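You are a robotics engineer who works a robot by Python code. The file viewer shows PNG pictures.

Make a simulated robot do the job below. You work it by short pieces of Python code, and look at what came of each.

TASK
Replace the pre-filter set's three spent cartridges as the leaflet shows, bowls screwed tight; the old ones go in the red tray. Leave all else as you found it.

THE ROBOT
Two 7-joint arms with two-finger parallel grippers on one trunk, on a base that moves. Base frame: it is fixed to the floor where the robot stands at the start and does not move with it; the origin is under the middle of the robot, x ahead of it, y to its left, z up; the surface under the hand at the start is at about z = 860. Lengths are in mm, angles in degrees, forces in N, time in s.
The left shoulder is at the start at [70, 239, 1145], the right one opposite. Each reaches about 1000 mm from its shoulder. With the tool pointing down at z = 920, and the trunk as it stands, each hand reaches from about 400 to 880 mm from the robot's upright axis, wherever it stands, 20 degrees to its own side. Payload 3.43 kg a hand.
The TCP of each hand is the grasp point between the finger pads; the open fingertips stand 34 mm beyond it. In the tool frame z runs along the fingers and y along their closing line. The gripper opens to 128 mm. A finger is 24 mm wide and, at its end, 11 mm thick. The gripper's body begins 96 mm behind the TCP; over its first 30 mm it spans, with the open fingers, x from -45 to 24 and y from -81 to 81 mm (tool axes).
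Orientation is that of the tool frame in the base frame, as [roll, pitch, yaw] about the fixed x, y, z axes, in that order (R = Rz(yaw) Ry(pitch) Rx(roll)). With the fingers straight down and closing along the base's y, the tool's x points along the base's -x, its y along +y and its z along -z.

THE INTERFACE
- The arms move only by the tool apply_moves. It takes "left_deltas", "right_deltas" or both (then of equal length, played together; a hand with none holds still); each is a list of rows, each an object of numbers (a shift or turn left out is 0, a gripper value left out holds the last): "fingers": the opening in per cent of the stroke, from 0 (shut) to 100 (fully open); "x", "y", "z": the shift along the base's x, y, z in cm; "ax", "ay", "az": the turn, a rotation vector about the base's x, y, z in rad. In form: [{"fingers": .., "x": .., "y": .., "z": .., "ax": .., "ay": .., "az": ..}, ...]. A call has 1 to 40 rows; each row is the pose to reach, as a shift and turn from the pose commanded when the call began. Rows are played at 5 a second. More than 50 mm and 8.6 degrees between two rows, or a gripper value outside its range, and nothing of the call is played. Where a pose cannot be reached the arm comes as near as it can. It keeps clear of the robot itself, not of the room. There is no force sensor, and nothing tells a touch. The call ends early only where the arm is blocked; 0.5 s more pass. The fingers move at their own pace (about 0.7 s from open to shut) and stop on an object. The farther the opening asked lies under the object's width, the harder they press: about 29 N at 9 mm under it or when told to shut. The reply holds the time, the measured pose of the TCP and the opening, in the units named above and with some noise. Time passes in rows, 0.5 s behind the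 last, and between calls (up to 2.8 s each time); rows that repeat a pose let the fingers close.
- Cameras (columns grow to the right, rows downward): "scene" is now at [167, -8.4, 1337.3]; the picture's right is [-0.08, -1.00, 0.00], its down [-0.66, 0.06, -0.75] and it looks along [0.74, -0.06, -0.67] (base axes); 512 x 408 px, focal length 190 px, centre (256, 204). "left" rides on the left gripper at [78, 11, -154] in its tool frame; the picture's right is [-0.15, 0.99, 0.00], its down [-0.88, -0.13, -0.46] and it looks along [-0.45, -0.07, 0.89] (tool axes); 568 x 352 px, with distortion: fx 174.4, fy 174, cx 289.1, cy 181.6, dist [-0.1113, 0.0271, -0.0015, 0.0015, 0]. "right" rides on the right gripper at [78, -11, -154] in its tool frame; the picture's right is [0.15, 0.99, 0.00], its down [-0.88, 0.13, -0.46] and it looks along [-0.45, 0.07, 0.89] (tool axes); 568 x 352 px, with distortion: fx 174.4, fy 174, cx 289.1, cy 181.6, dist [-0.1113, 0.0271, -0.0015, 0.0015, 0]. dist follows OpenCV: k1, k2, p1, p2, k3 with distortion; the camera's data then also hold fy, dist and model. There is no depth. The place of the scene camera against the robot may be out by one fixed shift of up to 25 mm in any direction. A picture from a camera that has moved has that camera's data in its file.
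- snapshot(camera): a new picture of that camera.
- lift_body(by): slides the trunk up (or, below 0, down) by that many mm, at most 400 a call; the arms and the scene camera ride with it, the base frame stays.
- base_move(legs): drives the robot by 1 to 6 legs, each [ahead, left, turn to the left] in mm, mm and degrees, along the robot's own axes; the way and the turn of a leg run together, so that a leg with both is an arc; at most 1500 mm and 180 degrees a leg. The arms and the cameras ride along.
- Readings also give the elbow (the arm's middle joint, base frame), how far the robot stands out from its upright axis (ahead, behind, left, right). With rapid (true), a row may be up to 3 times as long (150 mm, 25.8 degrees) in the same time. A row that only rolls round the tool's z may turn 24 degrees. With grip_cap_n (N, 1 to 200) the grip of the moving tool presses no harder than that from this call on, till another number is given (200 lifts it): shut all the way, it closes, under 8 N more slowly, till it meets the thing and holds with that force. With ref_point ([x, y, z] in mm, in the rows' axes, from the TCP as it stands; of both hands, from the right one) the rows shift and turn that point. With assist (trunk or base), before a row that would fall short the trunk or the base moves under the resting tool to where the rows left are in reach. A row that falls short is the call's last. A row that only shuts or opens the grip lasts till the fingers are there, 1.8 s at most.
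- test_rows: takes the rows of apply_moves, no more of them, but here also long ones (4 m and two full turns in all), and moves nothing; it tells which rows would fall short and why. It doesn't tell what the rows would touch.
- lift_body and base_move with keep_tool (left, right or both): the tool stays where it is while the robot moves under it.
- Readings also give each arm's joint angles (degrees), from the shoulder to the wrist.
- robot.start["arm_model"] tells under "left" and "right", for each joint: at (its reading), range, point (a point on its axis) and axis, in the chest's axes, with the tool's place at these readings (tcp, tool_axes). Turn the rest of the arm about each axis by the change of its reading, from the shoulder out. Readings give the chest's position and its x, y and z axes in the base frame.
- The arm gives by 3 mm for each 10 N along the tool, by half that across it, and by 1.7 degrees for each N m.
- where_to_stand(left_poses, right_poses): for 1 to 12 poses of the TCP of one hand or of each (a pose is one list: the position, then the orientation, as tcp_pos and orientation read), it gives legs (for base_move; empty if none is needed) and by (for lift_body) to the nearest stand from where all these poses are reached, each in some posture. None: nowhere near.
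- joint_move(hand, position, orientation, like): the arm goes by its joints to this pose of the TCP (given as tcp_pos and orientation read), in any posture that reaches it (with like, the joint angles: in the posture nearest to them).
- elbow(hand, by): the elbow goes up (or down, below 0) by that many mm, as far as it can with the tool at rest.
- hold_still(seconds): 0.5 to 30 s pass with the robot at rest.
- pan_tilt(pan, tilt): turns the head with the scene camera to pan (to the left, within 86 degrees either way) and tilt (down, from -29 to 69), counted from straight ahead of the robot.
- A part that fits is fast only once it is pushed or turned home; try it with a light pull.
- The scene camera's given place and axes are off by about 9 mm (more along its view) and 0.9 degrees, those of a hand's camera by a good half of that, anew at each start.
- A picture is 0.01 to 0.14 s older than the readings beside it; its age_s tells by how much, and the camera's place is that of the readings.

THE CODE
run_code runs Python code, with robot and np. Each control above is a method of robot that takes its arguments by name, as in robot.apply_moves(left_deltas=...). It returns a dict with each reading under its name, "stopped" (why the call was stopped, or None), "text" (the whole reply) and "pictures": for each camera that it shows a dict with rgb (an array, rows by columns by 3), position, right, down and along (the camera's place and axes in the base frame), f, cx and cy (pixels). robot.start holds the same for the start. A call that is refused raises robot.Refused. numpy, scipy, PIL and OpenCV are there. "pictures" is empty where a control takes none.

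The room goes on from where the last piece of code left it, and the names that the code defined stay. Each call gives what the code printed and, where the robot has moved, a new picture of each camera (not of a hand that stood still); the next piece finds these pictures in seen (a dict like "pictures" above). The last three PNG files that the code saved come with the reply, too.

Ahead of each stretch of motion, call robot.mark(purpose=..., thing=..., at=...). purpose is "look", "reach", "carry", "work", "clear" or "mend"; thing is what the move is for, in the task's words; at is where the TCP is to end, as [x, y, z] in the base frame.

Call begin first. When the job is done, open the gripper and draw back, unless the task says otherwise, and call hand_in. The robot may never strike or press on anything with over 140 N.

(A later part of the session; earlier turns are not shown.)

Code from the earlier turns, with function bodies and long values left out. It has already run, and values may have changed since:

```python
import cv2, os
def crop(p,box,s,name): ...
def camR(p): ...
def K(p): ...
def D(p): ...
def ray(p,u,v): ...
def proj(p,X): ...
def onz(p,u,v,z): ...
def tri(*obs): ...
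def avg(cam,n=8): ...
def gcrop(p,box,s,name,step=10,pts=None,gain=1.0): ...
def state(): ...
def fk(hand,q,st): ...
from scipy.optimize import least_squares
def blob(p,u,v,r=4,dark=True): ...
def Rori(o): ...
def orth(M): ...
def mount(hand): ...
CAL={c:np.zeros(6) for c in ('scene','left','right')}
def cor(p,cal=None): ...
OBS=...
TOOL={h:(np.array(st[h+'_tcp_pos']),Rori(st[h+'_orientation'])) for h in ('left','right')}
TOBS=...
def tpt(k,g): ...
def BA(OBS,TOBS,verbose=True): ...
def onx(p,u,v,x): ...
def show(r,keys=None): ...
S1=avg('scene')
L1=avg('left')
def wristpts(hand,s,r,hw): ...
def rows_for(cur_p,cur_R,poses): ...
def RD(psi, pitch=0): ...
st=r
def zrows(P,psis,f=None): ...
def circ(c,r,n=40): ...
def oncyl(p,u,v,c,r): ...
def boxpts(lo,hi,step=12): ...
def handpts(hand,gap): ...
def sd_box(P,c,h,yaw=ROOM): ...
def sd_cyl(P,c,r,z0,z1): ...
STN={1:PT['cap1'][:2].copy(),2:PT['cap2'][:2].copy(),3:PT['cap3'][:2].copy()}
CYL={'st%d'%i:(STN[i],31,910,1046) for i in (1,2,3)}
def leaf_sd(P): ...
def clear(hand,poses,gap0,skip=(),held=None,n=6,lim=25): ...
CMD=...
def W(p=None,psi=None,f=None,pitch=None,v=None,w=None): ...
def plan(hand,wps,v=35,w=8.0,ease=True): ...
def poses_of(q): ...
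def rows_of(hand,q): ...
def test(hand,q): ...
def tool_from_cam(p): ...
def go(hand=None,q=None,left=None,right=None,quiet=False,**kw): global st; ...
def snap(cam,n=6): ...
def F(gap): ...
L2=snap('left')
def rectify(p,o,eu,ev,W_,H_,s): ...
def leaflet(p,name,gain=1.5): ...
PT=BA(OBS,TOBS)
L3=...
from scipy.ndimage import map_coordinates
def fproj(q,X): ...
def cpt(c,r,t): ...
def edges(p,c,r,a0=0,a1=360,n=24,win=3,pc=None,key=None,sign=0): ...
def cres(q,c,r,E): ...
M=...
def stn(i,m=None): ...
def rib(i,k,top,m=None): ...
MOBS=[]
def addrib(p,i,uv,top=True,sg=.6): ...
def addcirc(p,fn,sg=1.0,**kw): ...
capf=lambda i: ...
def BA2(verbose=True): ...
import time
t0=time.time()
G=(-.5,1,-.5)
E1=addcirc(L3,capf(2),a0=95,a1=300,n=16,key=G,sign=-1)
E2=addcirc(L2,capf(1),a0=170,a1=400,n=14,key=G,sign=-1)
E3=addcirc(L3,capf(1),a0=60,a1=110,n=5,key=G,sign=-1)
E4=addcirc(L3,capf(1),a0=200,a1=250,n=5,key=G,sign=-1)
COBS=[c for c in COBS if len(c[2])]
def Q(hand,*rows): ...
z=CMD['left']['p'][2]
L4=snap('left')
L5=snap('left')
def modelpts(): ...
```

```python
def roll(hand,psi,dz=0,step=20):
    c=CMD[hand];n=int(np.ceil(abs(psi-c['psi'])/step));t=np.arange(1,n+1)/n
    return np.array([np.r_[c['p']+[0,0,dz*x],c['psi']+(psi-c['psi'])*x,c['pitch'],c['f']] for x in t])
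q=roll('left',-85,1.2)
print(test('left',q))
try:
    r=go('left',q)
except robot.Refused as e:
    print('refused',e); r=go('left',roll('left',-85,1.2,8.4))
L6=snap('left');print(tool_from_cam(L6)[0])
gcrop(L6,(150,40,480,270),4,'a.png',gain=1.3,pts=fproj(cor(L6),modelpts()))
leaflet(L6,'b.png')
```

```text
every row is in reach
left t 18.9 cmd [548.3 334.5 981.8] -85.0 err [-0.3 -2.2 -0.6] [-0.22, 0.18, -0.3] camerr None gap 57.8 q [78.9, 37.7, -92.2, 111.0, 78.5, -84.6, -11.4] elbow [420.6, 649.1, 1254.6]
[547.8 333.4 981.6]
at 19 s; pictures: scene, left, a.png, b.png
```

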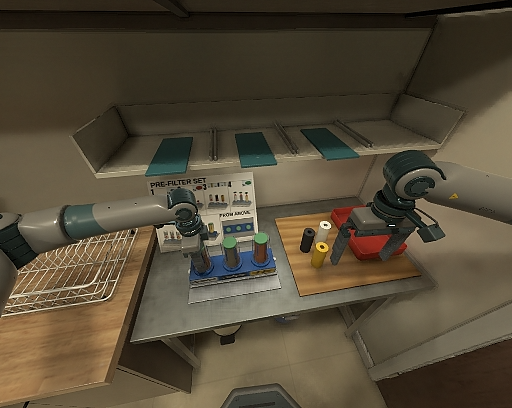

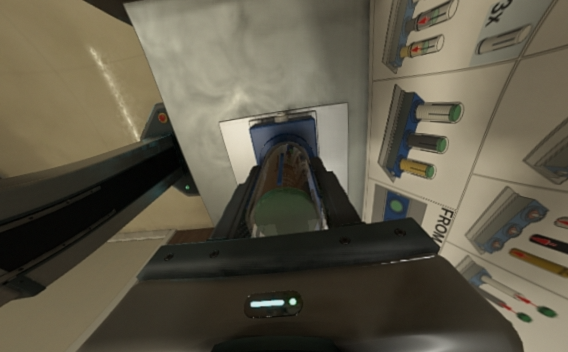

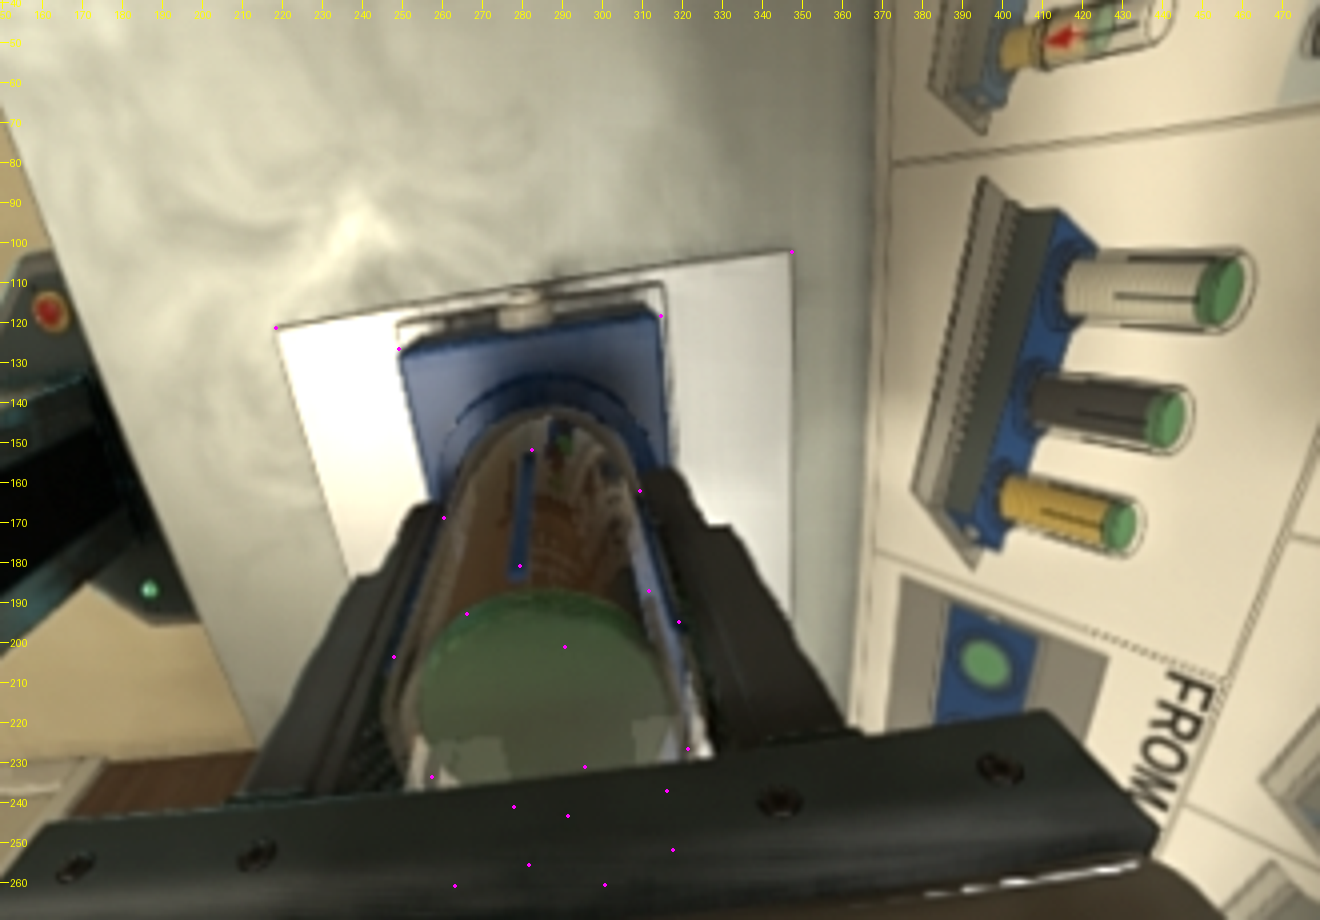

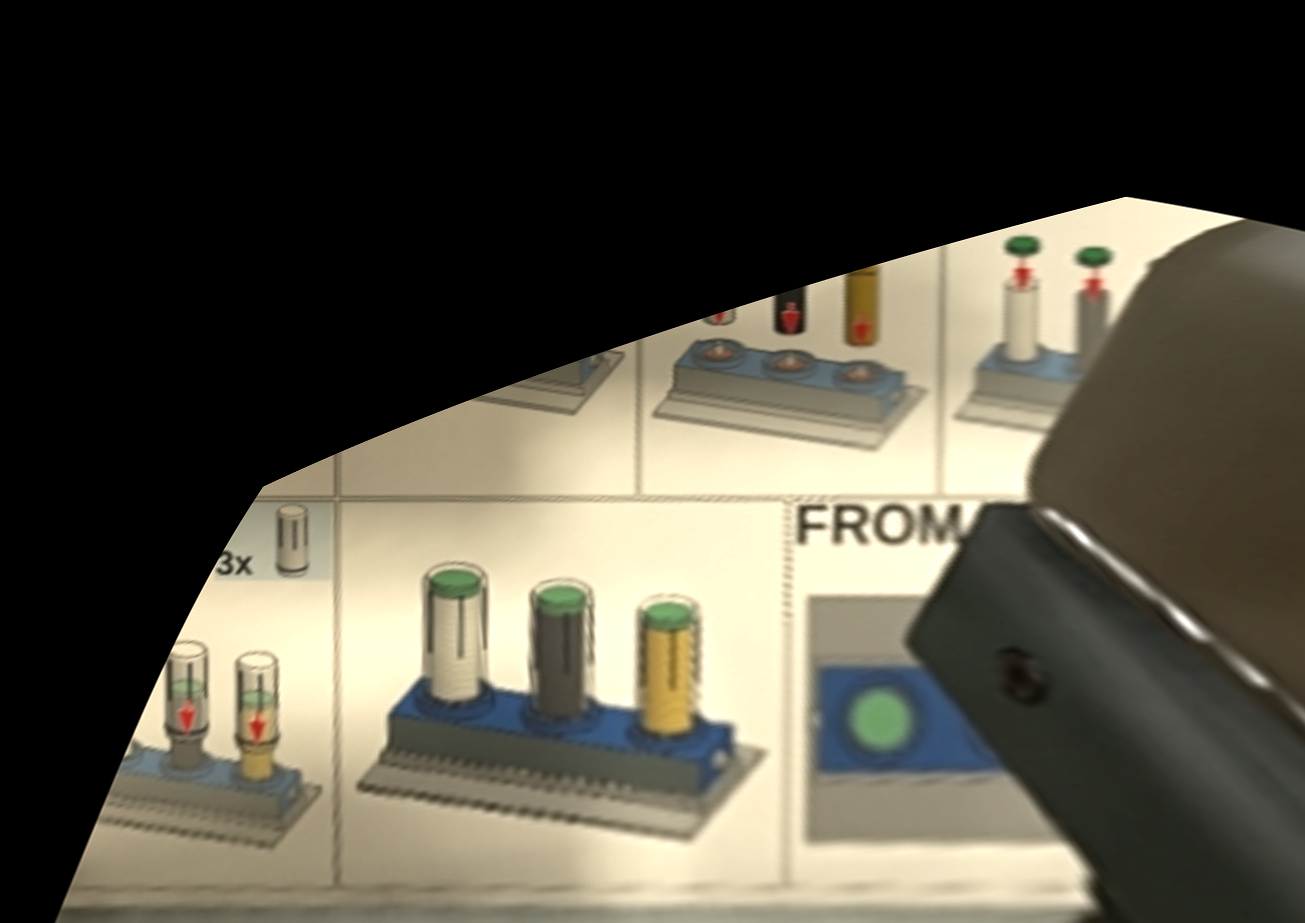

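```python
q=np.vstack([roll('left',34.4,1.8)])
r=go('left',q)
L7=snap('left');print(tool_from_cam(L7)[0])
r=go('left',Q('left',dict(dz=4)))
L8=snap('left');print(tool_from_cam(L8)[0])
gcrop(L7,(200,90,380,250),6,'a.png',gain=1.3,pts=fproj(cor(L7),modelpts()))
gcrop(L8,(200,90,380,250),6,'b.png',gain=1.3,pts=fproj(cor(L8),modelpts()))
```

```text
left t 20.7 cmd [548.3 334.5 983.6] 34.4 err [ 0.4  0.9 -1. ] [-0.03, -0.14, 0.3] camerr None gap 57.8 q [72.5, 37.4, -83.3, 111.3, 75.1, -91.1, 107.4] elbow [411.5, 648.2, 1223.1]
[548.5 334.4 982.6]
left t 21.3 cmd [548.3 334.5 987.6] 34.4 err [ 0.4  0.9 -5. ] [-0.03, -0.14, 0.3] camerr None gap 57.8 q [72.5, 37.5, -83.3, 111.6, 75.1, -91.2, 107.6] elbow [411.5, 648.2, 1223.1]
[548.5 334.4 982.7]
at 21 s; pictures: scene, left, a.png, b.png
```

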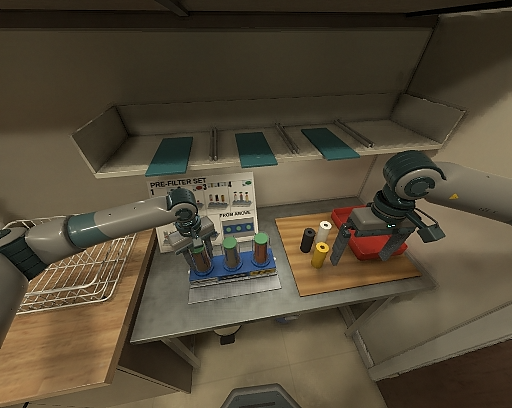

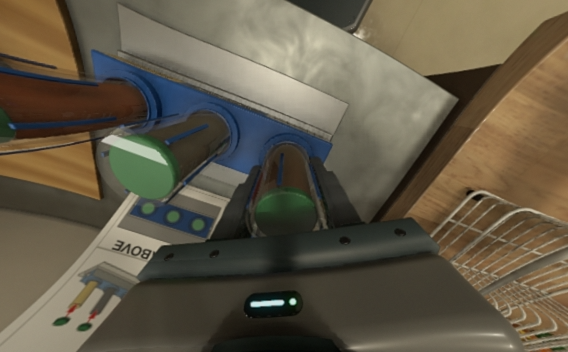

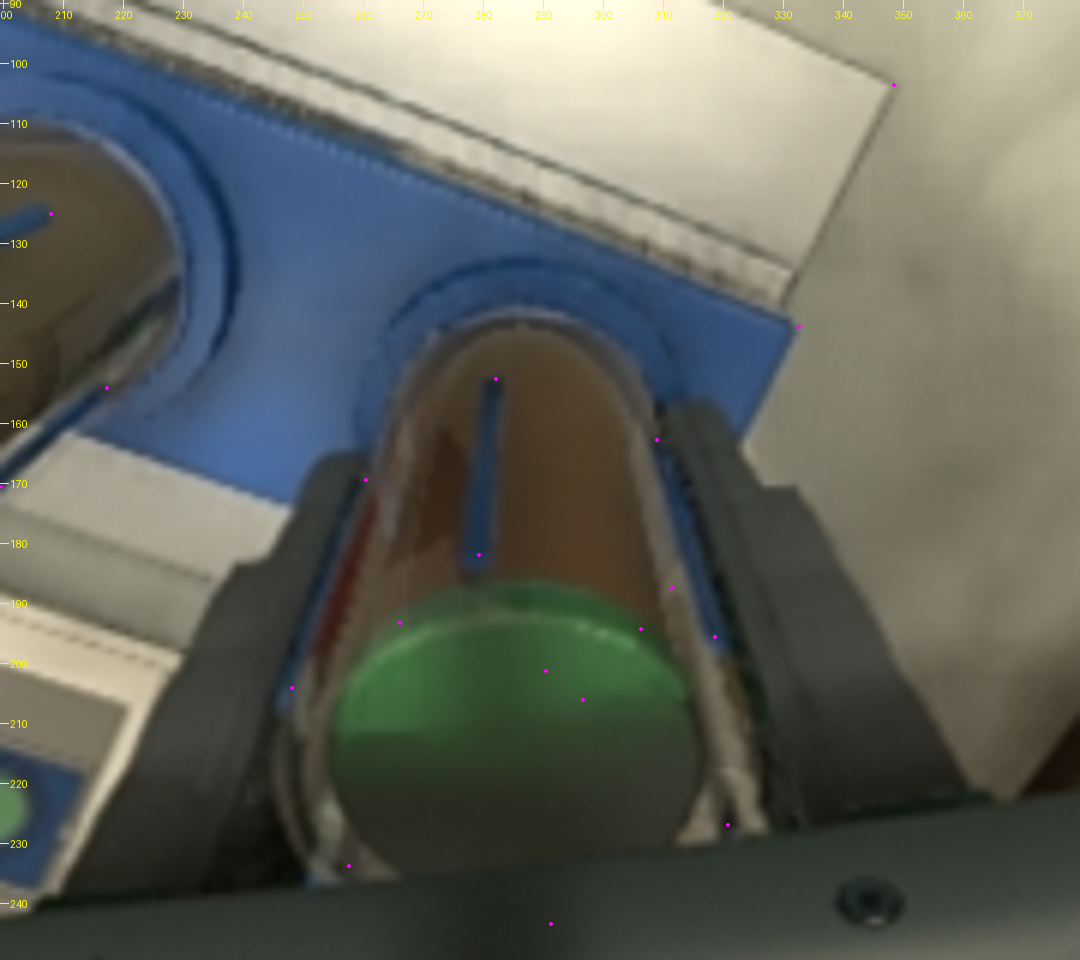

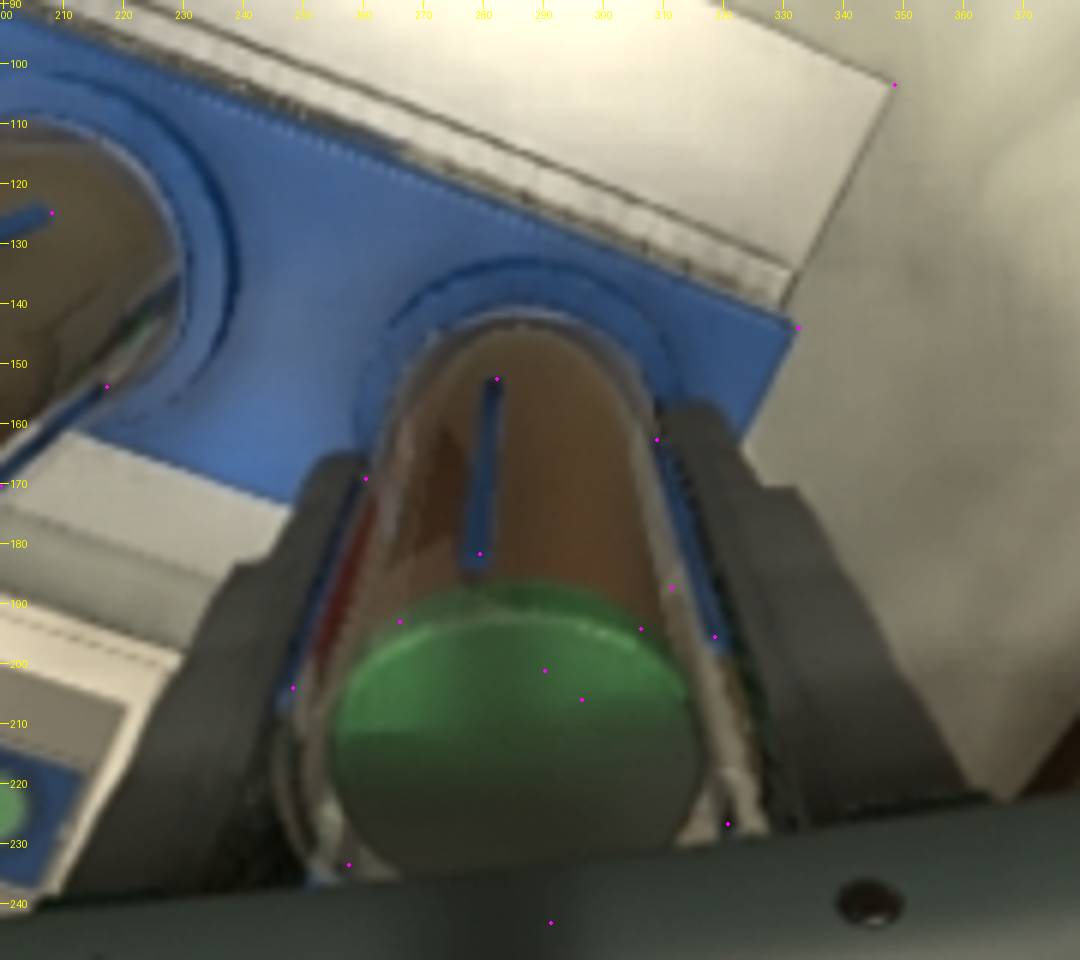

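```python
q=roll('left',94.4,-1.5)
print(test('left',q))
r=go('left',q)
L9=snap('left');print(tool_from_cam(L9)[0])
gcrop(L9,(200,90,380,250),6,'a.png',gain=1.3,pts=fproj(cor(L9),modelpts()))
```

```text
every row is in reach
left t 22.4 cmd [548.3 334.5 986.1] 94.4 err [-0.8  0.9 -2.6] [0.21, -0.08, -0.1] camerr None gap 57.8 q [68.8, 36.9, -78.3, 111.3, 73.5, -94.9, 166.2] elbow [409.2, 646.3, 1201.0]
[548.3 334.4 983.8]
at 22 s; pictures: scene, left, a.png
```

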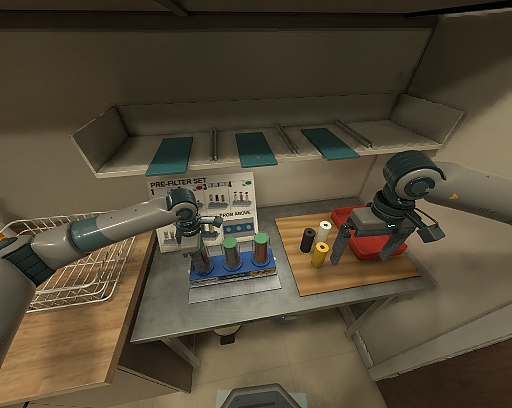

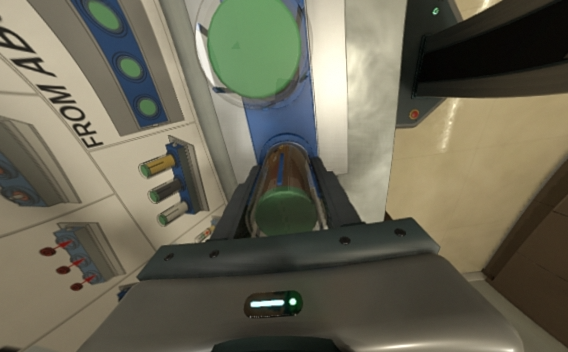

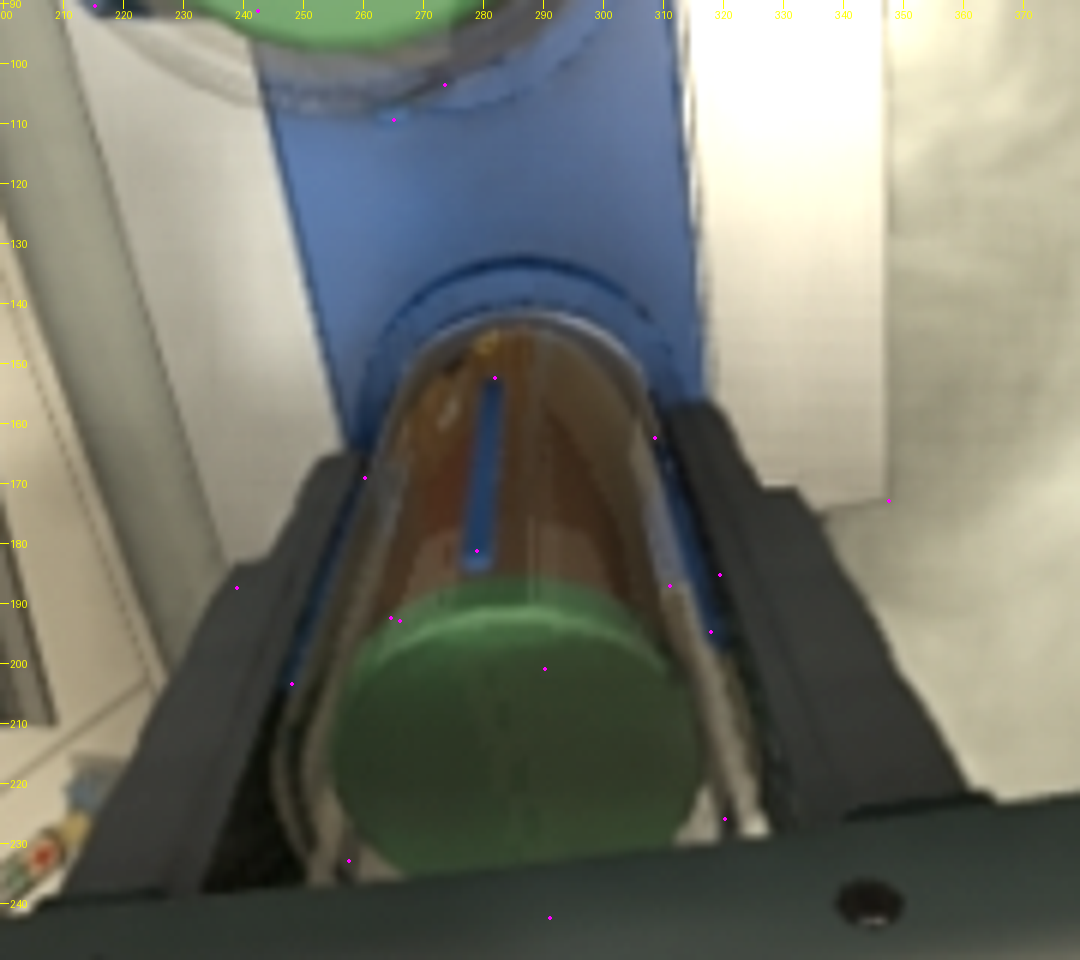

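```python
robot.mark(purpose='work',thing='unscrew left bowl (second stroke)',at=[548,334,984])
q=Q('left',dict(z=983.6),dict(f=F(76)))
r=go('left',q)
q=roll('left',-205.6,-3,23)
print(test('left',q),clear('left',poses_of(q),76))
r=go('left',np.vstack([q,np.r_[q[-1][:5],0]]))
L10=snap('left');print(tool_from_cam(L10)[0])
gcrop(L10,(200,90,380,250),6,'a.png',gain=1.3,pts=fproj(cor(L10),modelpts()))
```

```text
left t 23.3 cmd [548.3 334.5 983.6] 94.4 err [ 0.2  0.6 -1.9] [0.3, 0.02, -0.1] camerr None gap 75.6 q [68.8, 36.8, -78.3, 111.2, 73.5, -94.9, 166.2] elbow [409.4, 643.7, 1200.6]
left hand would fall short: row 9, 10, 11, 12, 13, 14 (row 9: joint 6, 7 at its end (1 is at the shoulder); short by 1.0 mm and 151.0 degrees; another posture of the arm reaches the last pose; with assist the robot looks for a place from which the rows are in reach) {('body', 'st1'): (19.6, 13), ('finger', 'st1'): (7.0, 12), ('finger', 'st2'): (17.2, 11), ('body', 'st2'): (24.1, 13)}
left t 27.5 cmd [548.3 334.5 980.6] -205.6 err [-0.4  0.3 -0.9] [0.35, 0.5, -0.2] camerr None gap 57.5 q [83.8, 36.9, -99.5, 110.6, 80.7, -79.8, -130.8] elbow [428.1, 643.1, 1282.8]
[548.8 334.6 978.6]
at 28 s; pictures: scene, left, a.png
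```

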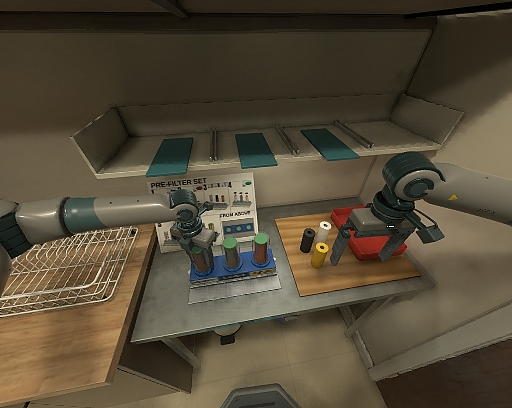

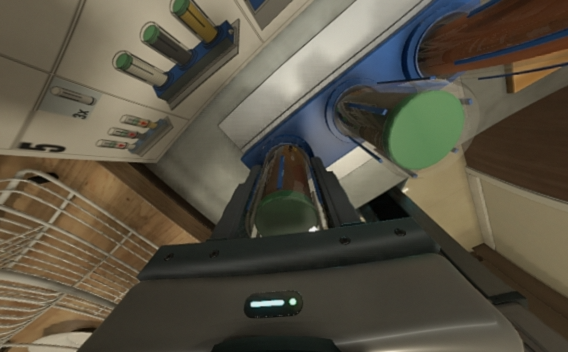

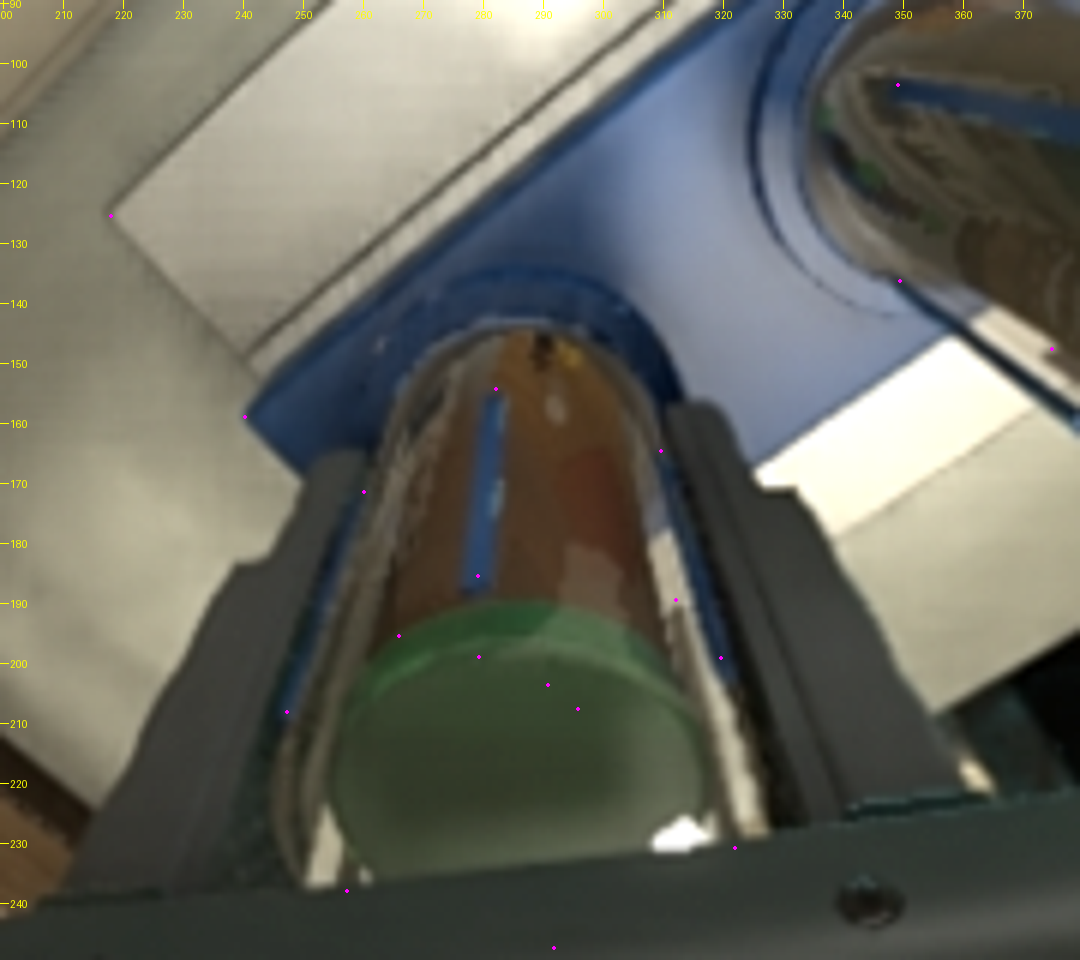

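```python
_rows_for=rows_for
def rows_for(cur_p,cur_R,poses):
    out=_rows_for(cur_p,cur_R,poses);prev=np.zeros(3)
    for o in out:
        v=np.array([o['ax'],o['ay'],o['az']]);n=np.linalg.norm(v)
        if n>1e-6:
            alt=v*(1-2*np.pi/n)
            if np.linalg.norm(alt-prev)<np.linalg.norm(v-prev): v=alt
        o['ax'],o['ay'],o['az']=map(float,v);prev=v
    return out
PICS=[]
for psi,dz in ((-135,4.5),(-75,0.6),(-15,0.6)):
    r=go('left',roll('left',psi,dz))
    p=snap('left');PICS.append((p,dict(CMD['left'])));zz=tool_from_cam(p)[0];print(zz)
    if (zz[2]+r['left_tcp_pos'][2])/2>CMD['left']['p'][2]-1.6: print('free?');break
gcrop(p,(200,90,380,250),6,'a.png',gain=1.3,pts=fproj(cor(p),modelpts()))
```

```text
left t 28.9 cmd [548.3 334.5 985.1] -135.0 err [ 0.7  1.7 -5.1] [-0.14, 0.28, -0.0] camerr None gap 57.5 q [81.0, 37.7, -95.5, 111.0, 79.5, -82.1, -60.8] elbow [426.9, 649.3, 1268.3]
[547.8 334.1 979.7]
left t 30.0 cmd [548.3 334.5 985.7] -75.0 err [ 0.3  1.7 -5.2] [-0.41, -0.01, -0.1] camerr None gap 57.5 q [78.2, 37.9, -91.7, 111.3, 77.9, -84.6, -1.1] elbow [417.7, 650.5, 1254.1]
[549.4 335.5 980.1]
left t 31.1 cmd [548.3 334.5 986.3] -15.0 err [ 0.5  1.3 -5. ] [-0.17, -0.26, -0.2] camerr None gap 57.5 q [75.2, 37.8, -87.6, 111.6, 76.1, -87.7, 58.4] elbow [418.2, 649.3, 1237.5]
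[548.1 334.2 980.9]
at 31 s; pictures: scene, left, a.png
```

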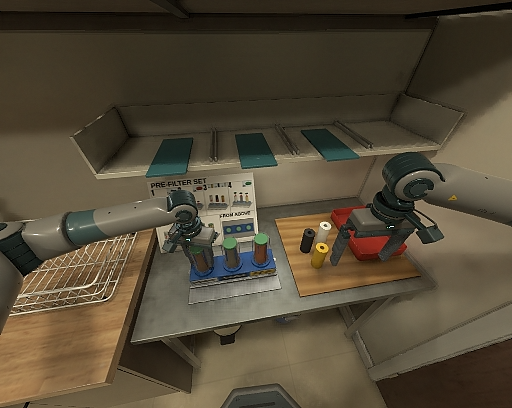

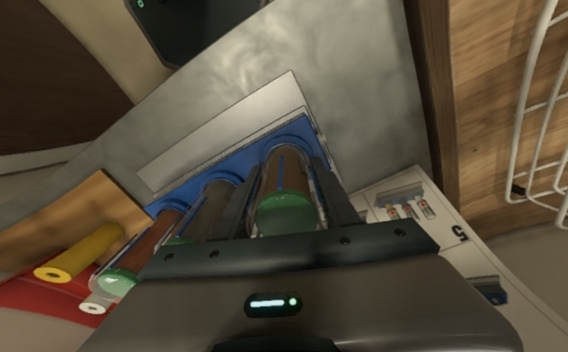

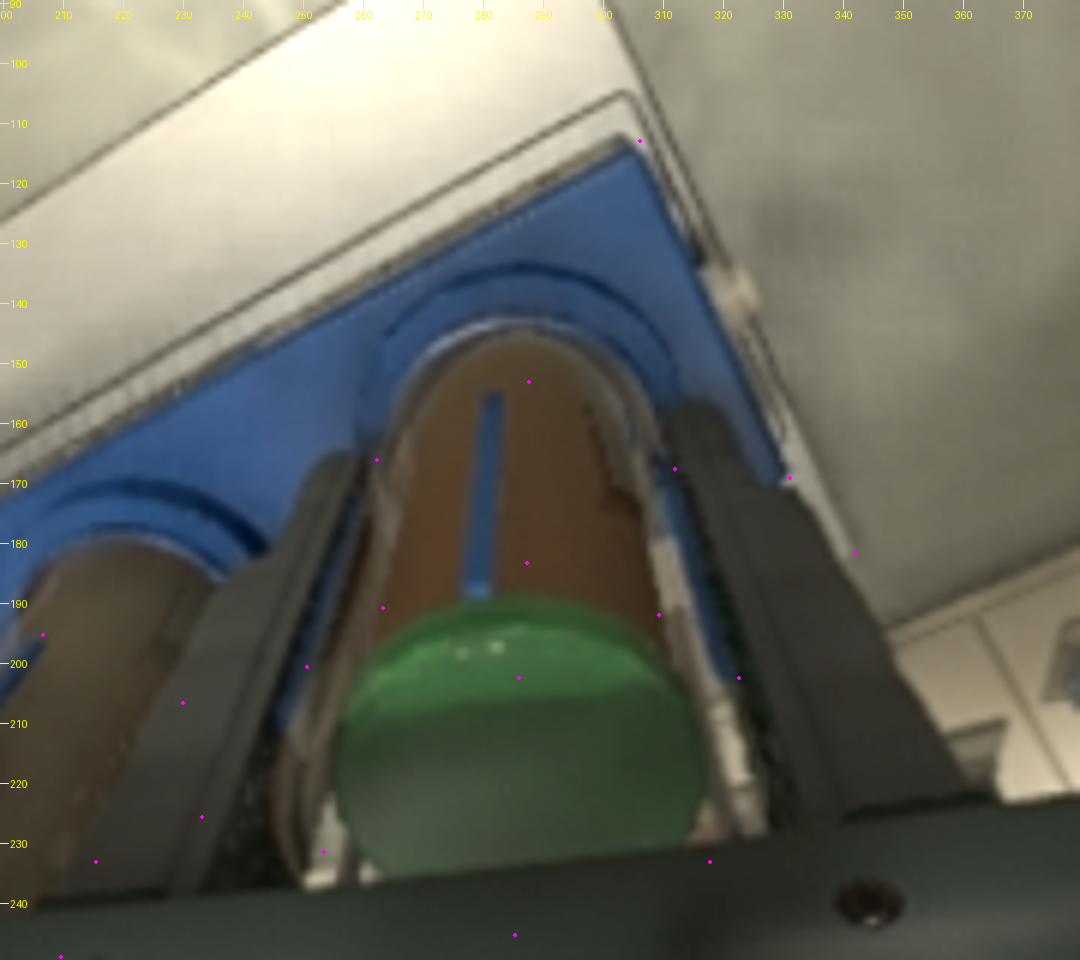

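```python
for psi,dz in ((44.4,0.0),(94.4,0.4)):
    r=go('left',roll('left',psi,dz))
    p=snap('left');PICS.append((p,dict(CMD['left'])));zz=tool_from_cam(p)[0];print(zz)
    if (zz[2]+r['left_tcp_pos'][2])/2>CMD['left']['p'][2]-2.3: print('free?');break
gcrop(p,(200,90,380,250),6,'a.png',gain=1.3,pts=fproj(cor(p),modelpts()))
```

```text
left t 32.2 cmd [548.3 334.5 986.3] 44.4 err [ 0.6  0.9 -4.5] [0.35, -0.36, 0.0] camerr None gap 57.5 q [72.3, 37.3, -83.3, 111.6, 74.8, -91.4, 117.6] elbow [412.5, 648.3, 1223.1]
[547.  335.  982.1]
left t 33.4 cmd [548.3 334.5 986.7] 94.4 err [ 0.9 -0.2 -4.4] [0.4, 0.03, -0.2] camerr None gap 57.5 q [69.4, 36.8, -79.1, 111.3, 73.7, -94.6, 166.5] elbow [408.7, 646.0, 1206.1]
[547.8 334.6 983.3]
at 33 s; pictures: scene, left, a.png
```

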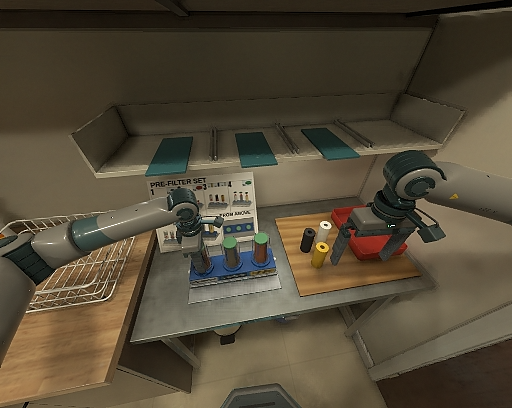

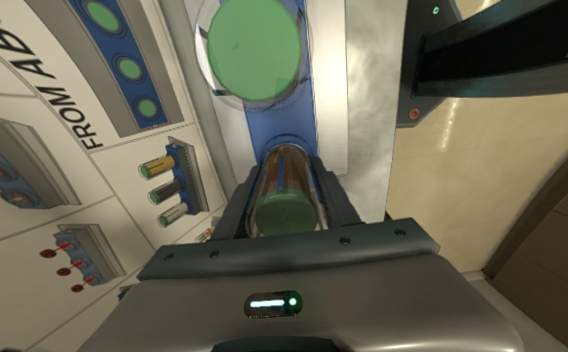

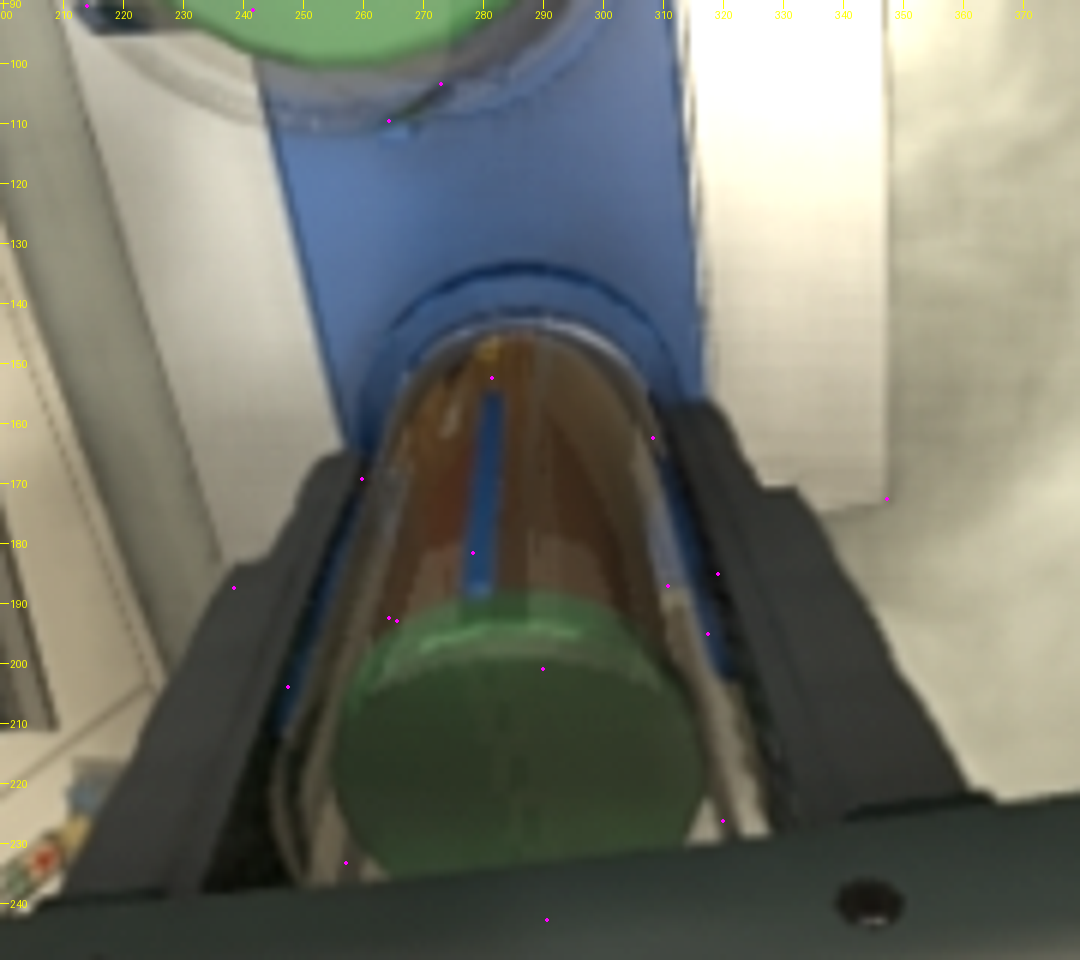

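```python
robot.mark(purpose='work',thing='unscrew left bowl (third stroke)',at=[548,334,986])
q=Q('left',dict(z=983.6),dict(f=F(76)))
c=q[-1];n=14
q=np.vstack([q,[np.r_[c[:3],94.4-300*k/n,0,c[5]] for k in range(1,n+1)]]);q=np.vstack([q,np.r_[q[-1][:5],0]])
r=go('left',q)
p=snap('left');PICS.append((p,dict(CMD['left'])));print(tool_from_cam(p)[0])
for psi,dz in ((-145.6,3.2),(-85.6,0.6),(-55.6,0.3),(-5.6,0.5)):
    r=go('left',roll('left',psi,dz))
    p=snap('left');PICS.append((p,dict(CMD['left'])));zz=tool_from_cam(p)[0];print(zz)
    if (zz[2]+r['left_tcp_pos'][2])/2>CMD['left']['p'][2]-2.0: print('free?');break
gcrop(p,(200,90,380,250),6,'a.png',gain=1.3,pts=fproj(cor(p),modelpts()))
```

```text
left t 38.0 cmd [548.3 334.5 983.6] -205.6 err [ 1.2  0.  -1.1] [0.04, 0.31, -0.1] camerr None gap 57.5 q [84.1, 37.0, -99.6, 110.7, 80.9, -79.6, -130.8] elbow [426.5, 644.0, 1286.6]
[548.3 334.3 982.6]
left t 39.2 cmd [548.3 334.5 986.8] -145.6 err [-0.5  1.1 -4.3] [-0.23, 0.33, -0.2] camerr None gap 57.5 q [82.2, 37.6, -96.6, 111.1, 80.2, -81.5, -71.2] elbow [424.8, 649.2, 1278.0]
[549.4 332.8 982. ]
left t 40.3 cmd [548.3 334.5 987.4] -85.6 err [-0.9  1.2 -4.4] [-0.39, -0.13, -0.1] camerr None gap 57.5 q [79.6, 37.9, -92.9, 111.4, 78.8, -84.0, -11.4] elbow [421.8, 649.9, 1261.0]
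[548.4 335.8 983. ]
left t 41.3 cmd [548.3 334.5 987.7] -55.6 err [-0.5  1.  -3.7] [-0.33, -0.23, -0.0] camerr None gap 57.5 q [77.7, 37.9, -90.3, 111.5, 77.7, -85.8, 18.4] elbow [418.6, 648.5, 1252.8]
[547.5 333.5 983.3]
left t 42.4 cmd [548.3 334.5 988.2] -5.6 err [-0.7  0.8 -3.7] [-0.05, -0.5, 0.3] camerr None gap 57.5 q [76.0, 37.9, -87.5, 111.9, 76.9, -88.2, 68.6] elbow [417.7, 647.6, 1239.7]
[548.1 334.7 982.5]
at 42 s; pictures: scene, left, a.png
```

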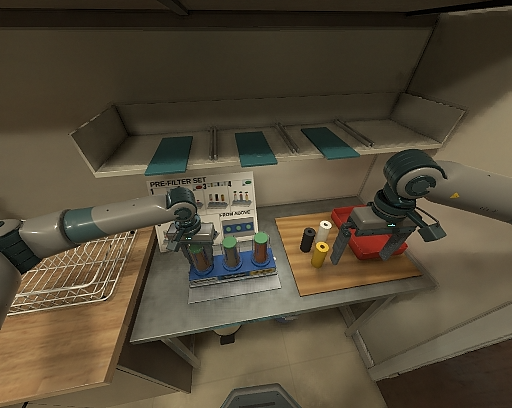

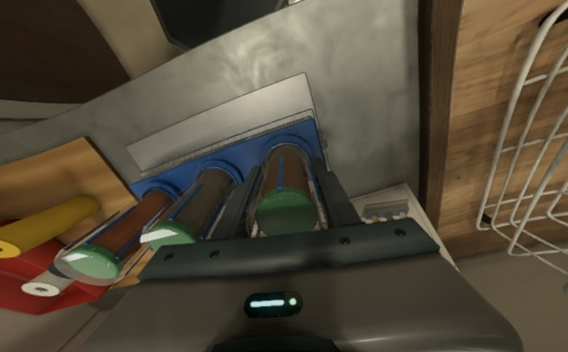

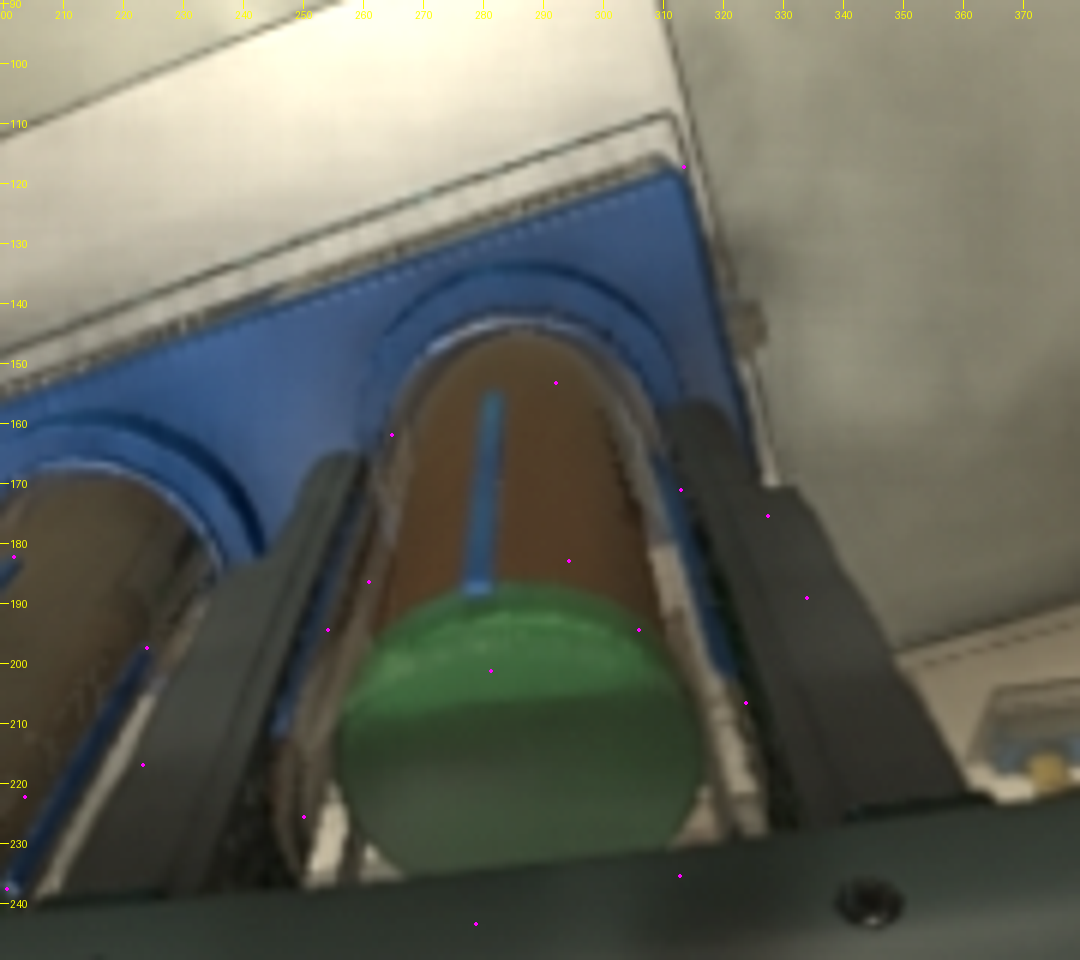

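```python
for psi,dz in ((44.4,0.3),(94.4,0.4)):
    r=go('left',roll('left',psi,dz))
    p=snap('left');PICS.append((p,dict(CMD['left'])));zz=tool_from_cam(p)[0];print(zz)
    if (zz[2]+r['left_tcp_pos'][2])/2>CMD['left']['p'][2]-2.0: print('free?');break
gcrop(p,(200,90,380,250),6,'a.png',gain=1.3,pts=fproj(cor(p),modelpts()))
S3=snap('scene');gcrop(S3,(175,215,290,300),10,'b.png',gain=1.3)
```

```text
left t 43.6 cmd [548.3 334.5 988.5] 44.4 err [-0.8  0.1 -4.5] [0.21, -0.21, 0.1] camerr None gap 57.5 q [72.8, 37.4, -83.6, 111.5, 75.3, -91.2, 117.7] elbow [414.9, 645.7, 1223.5]
[547.1 334.4 984.2]
left t 44.8 cmd [548.3 334.5 988.9] 94.4 err [-0.5  0.  -4.5] [0.3, 0.02, -0.2] camerr None gap 57.5 q [70.0, 37.0, -79.6, 111.3, 74.2, -94.2, 166.4] elbow [411.6, 644.3, 1209.3]
[547.9 334.2 983.3]
at 45 s; pictures: scene, left, a.png, b.png
```

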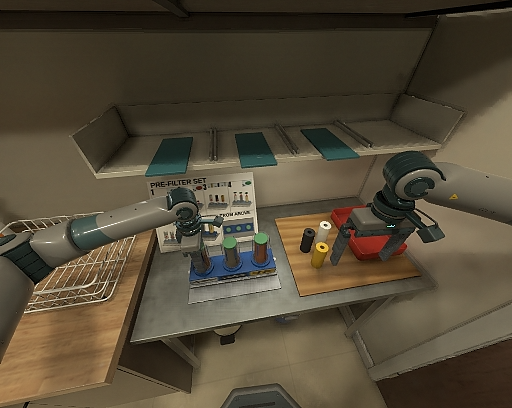

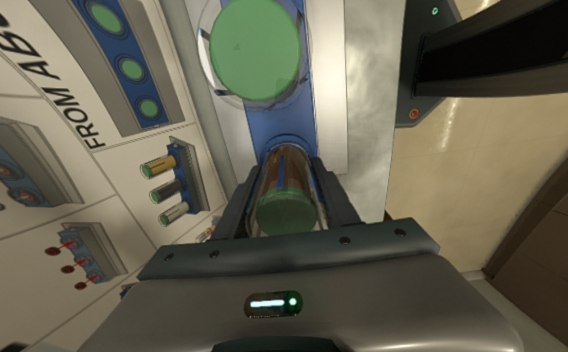

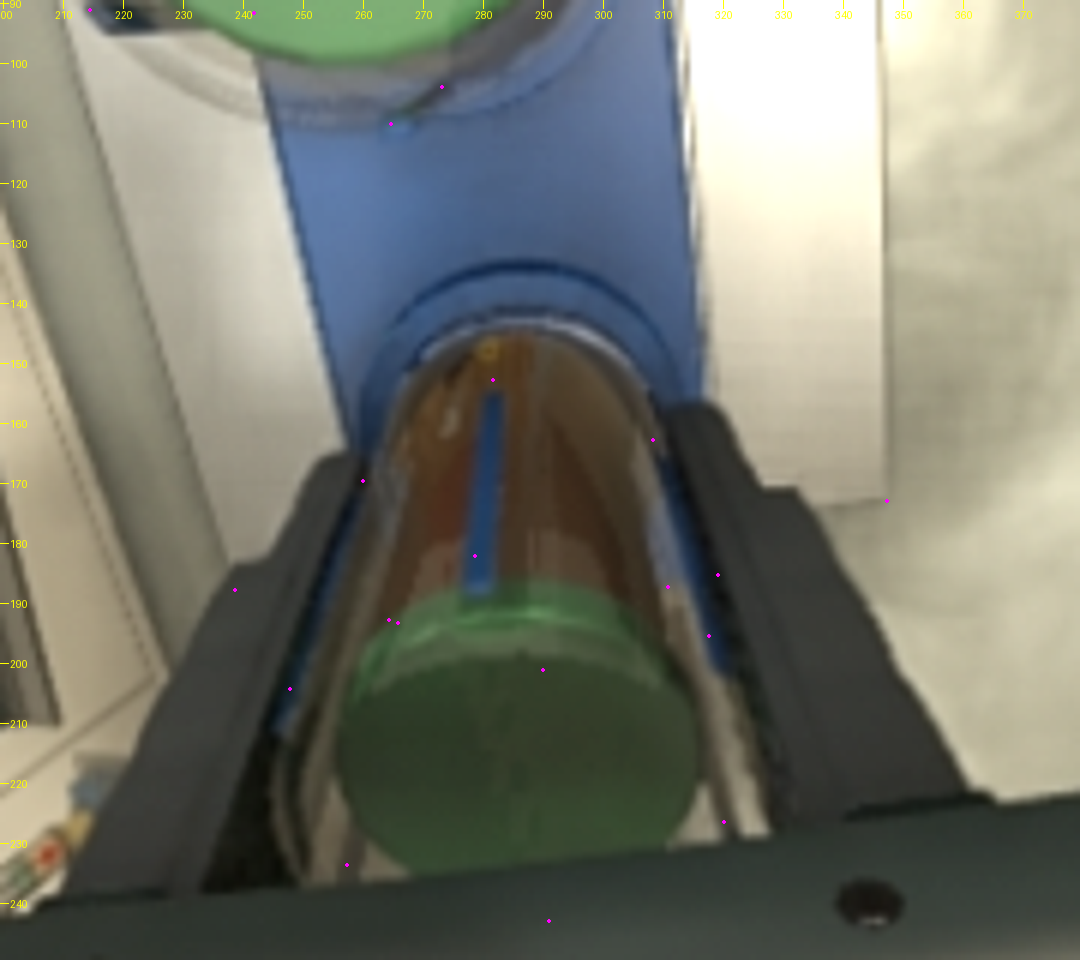

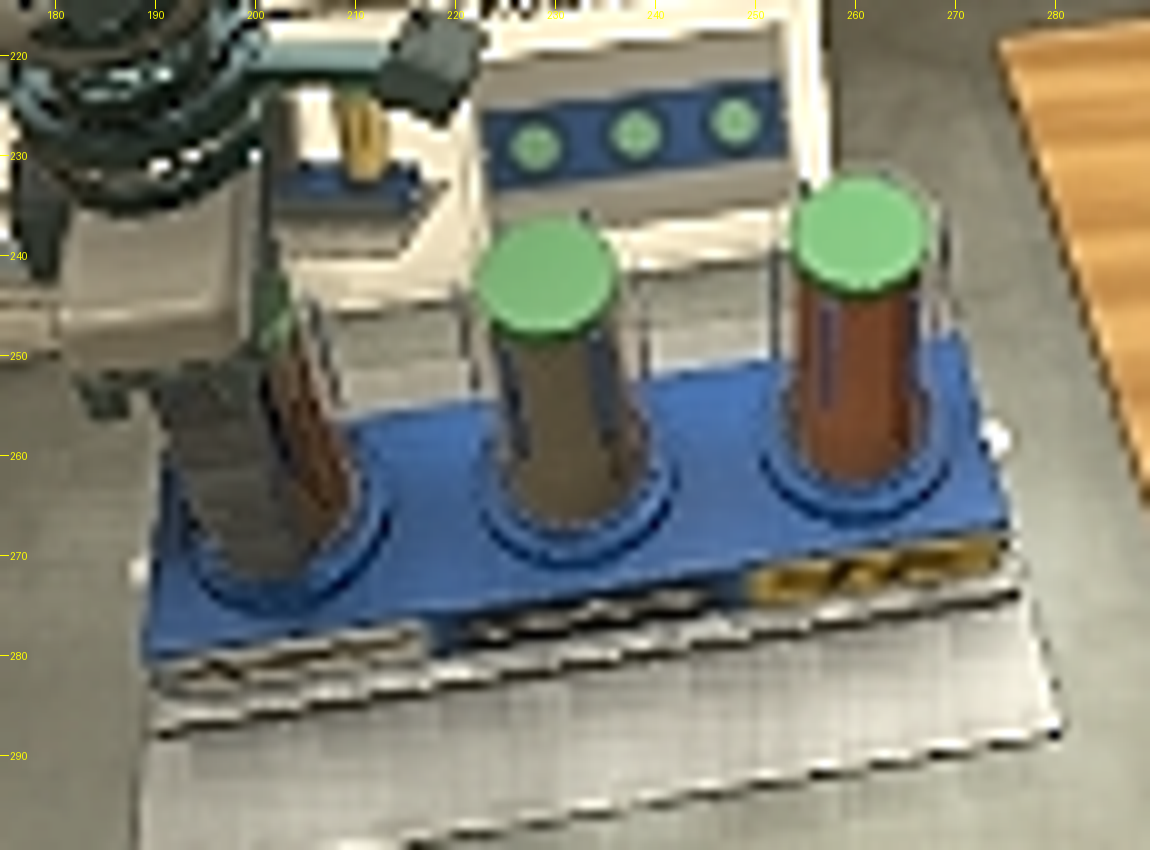

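```python
def prof(p,u0,u1,v0,v1,key):
    a=(p['rgb'][v0:v1,u0:u1].astype(float)@np.array(key)).mean(1);g=np.diff(a);i=g.argmax();w=np.clip(g-0.4*g[i],0,None)*(np.abs(np.arange(len(g))-i)<3)
    return v0+.5+(w*np.arange(len(g))).sum()/w.sum()
allp=[(L4,-205.6),(L5,-181),(L6,-85),(L7,34.4),(L9,94.4),(L10,-205.6)]+[(p,c['psi']) for p,c in PICS]
for p,psi in allp:
    print(round(psi),'cap %.2f'%prof(p,284,291,180,194,(-1,1,0)),'ribtop %.2f'%prof(p,278,281,178,194,(0,1,-1)),'ribbot %.2f'%prof(p,280,283,148,160,(-1,0,1)),'collar %.2f'%prof(p,283,290,127,135,(0,0,-1)),tool_from_cam(p)[0])
```

```text
-206 cap 187.38 ribtop 184.71 ribbot 152.77 collar 129.18 [546.9 333.1 979.4]
-181 cap 187.32 ribtop 184.41 ribbot 152.88 collar 132.50 [547.  334.5 980.8]
-85 cap 186.76 ribtop 184.96 ribbot 152.84 collar 132.20 [547.8 333.4 981.6]
34 cap 186.24 ribtop 184.89 ribbot 152.78 collar 132.16 [548.5 334.4 982.6]
94 cap 185.71 ribtop 185.01 ribbot 152.77 collar 132.14 [548.3 334.4 983.8]
-206 cap 189.74 ribtop 188.85 ribbot 155.33 collar 129.89 [548.8 334.6 978.6]
-135 cap 189.47 ribtop 188.13 ribbot 155.35 collar 133.27 [547.8 334.1 979.7]
-75 cap 188.99 ribtop 189.42 ribbot 155.50 collar 133.33 [549.4 335.5 980.1]
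-15 cap 188.64 ribtop 189.47 ribbot 155.32 collar 133.17 [548.1 334.2 980.9]
44 cap 188.43 ribtop 189.33 ribbot 155.22 collar 133.08 [547.  335.  982.1]
94 cap 187.92 ribtop 189.25 ribbot 154.97 collar 133.12 [547.8 334.6 983.3]
-206 cap 187.65 ribtop 188.09 ribbot 155.09 collar 133.16 [548.3 334.3 982.6]
-146 cap 187.45 ribtop 188.05 ribbot 155.24 collar 133.06 [549.4 332.8 982. ]
-86 cap 187.19 ribtop 188.60 ribbot 155.29 collar 132.28 [548.4 335.8 983. ]
-56 cap 186.85 ribtop 189.26 ribbot 155.06 collar 132.95 [547.5 333.5 983.3]
-6 cap 186.53 ribtop 189.12 ribbot 154.96 collar 132.92 [548.1 334.7 982.5]
44 cap 186.33 ribtop 188.54 ribbot 155.04 collar 132.93 [547.1 334.4 984.2]
94 cap 185.94 ribtop 188.86 ribbot 154.90 collar 132.86 [547.9 334.2 983.3]
at 45 s; pictures: none, as the robot has not moved
```

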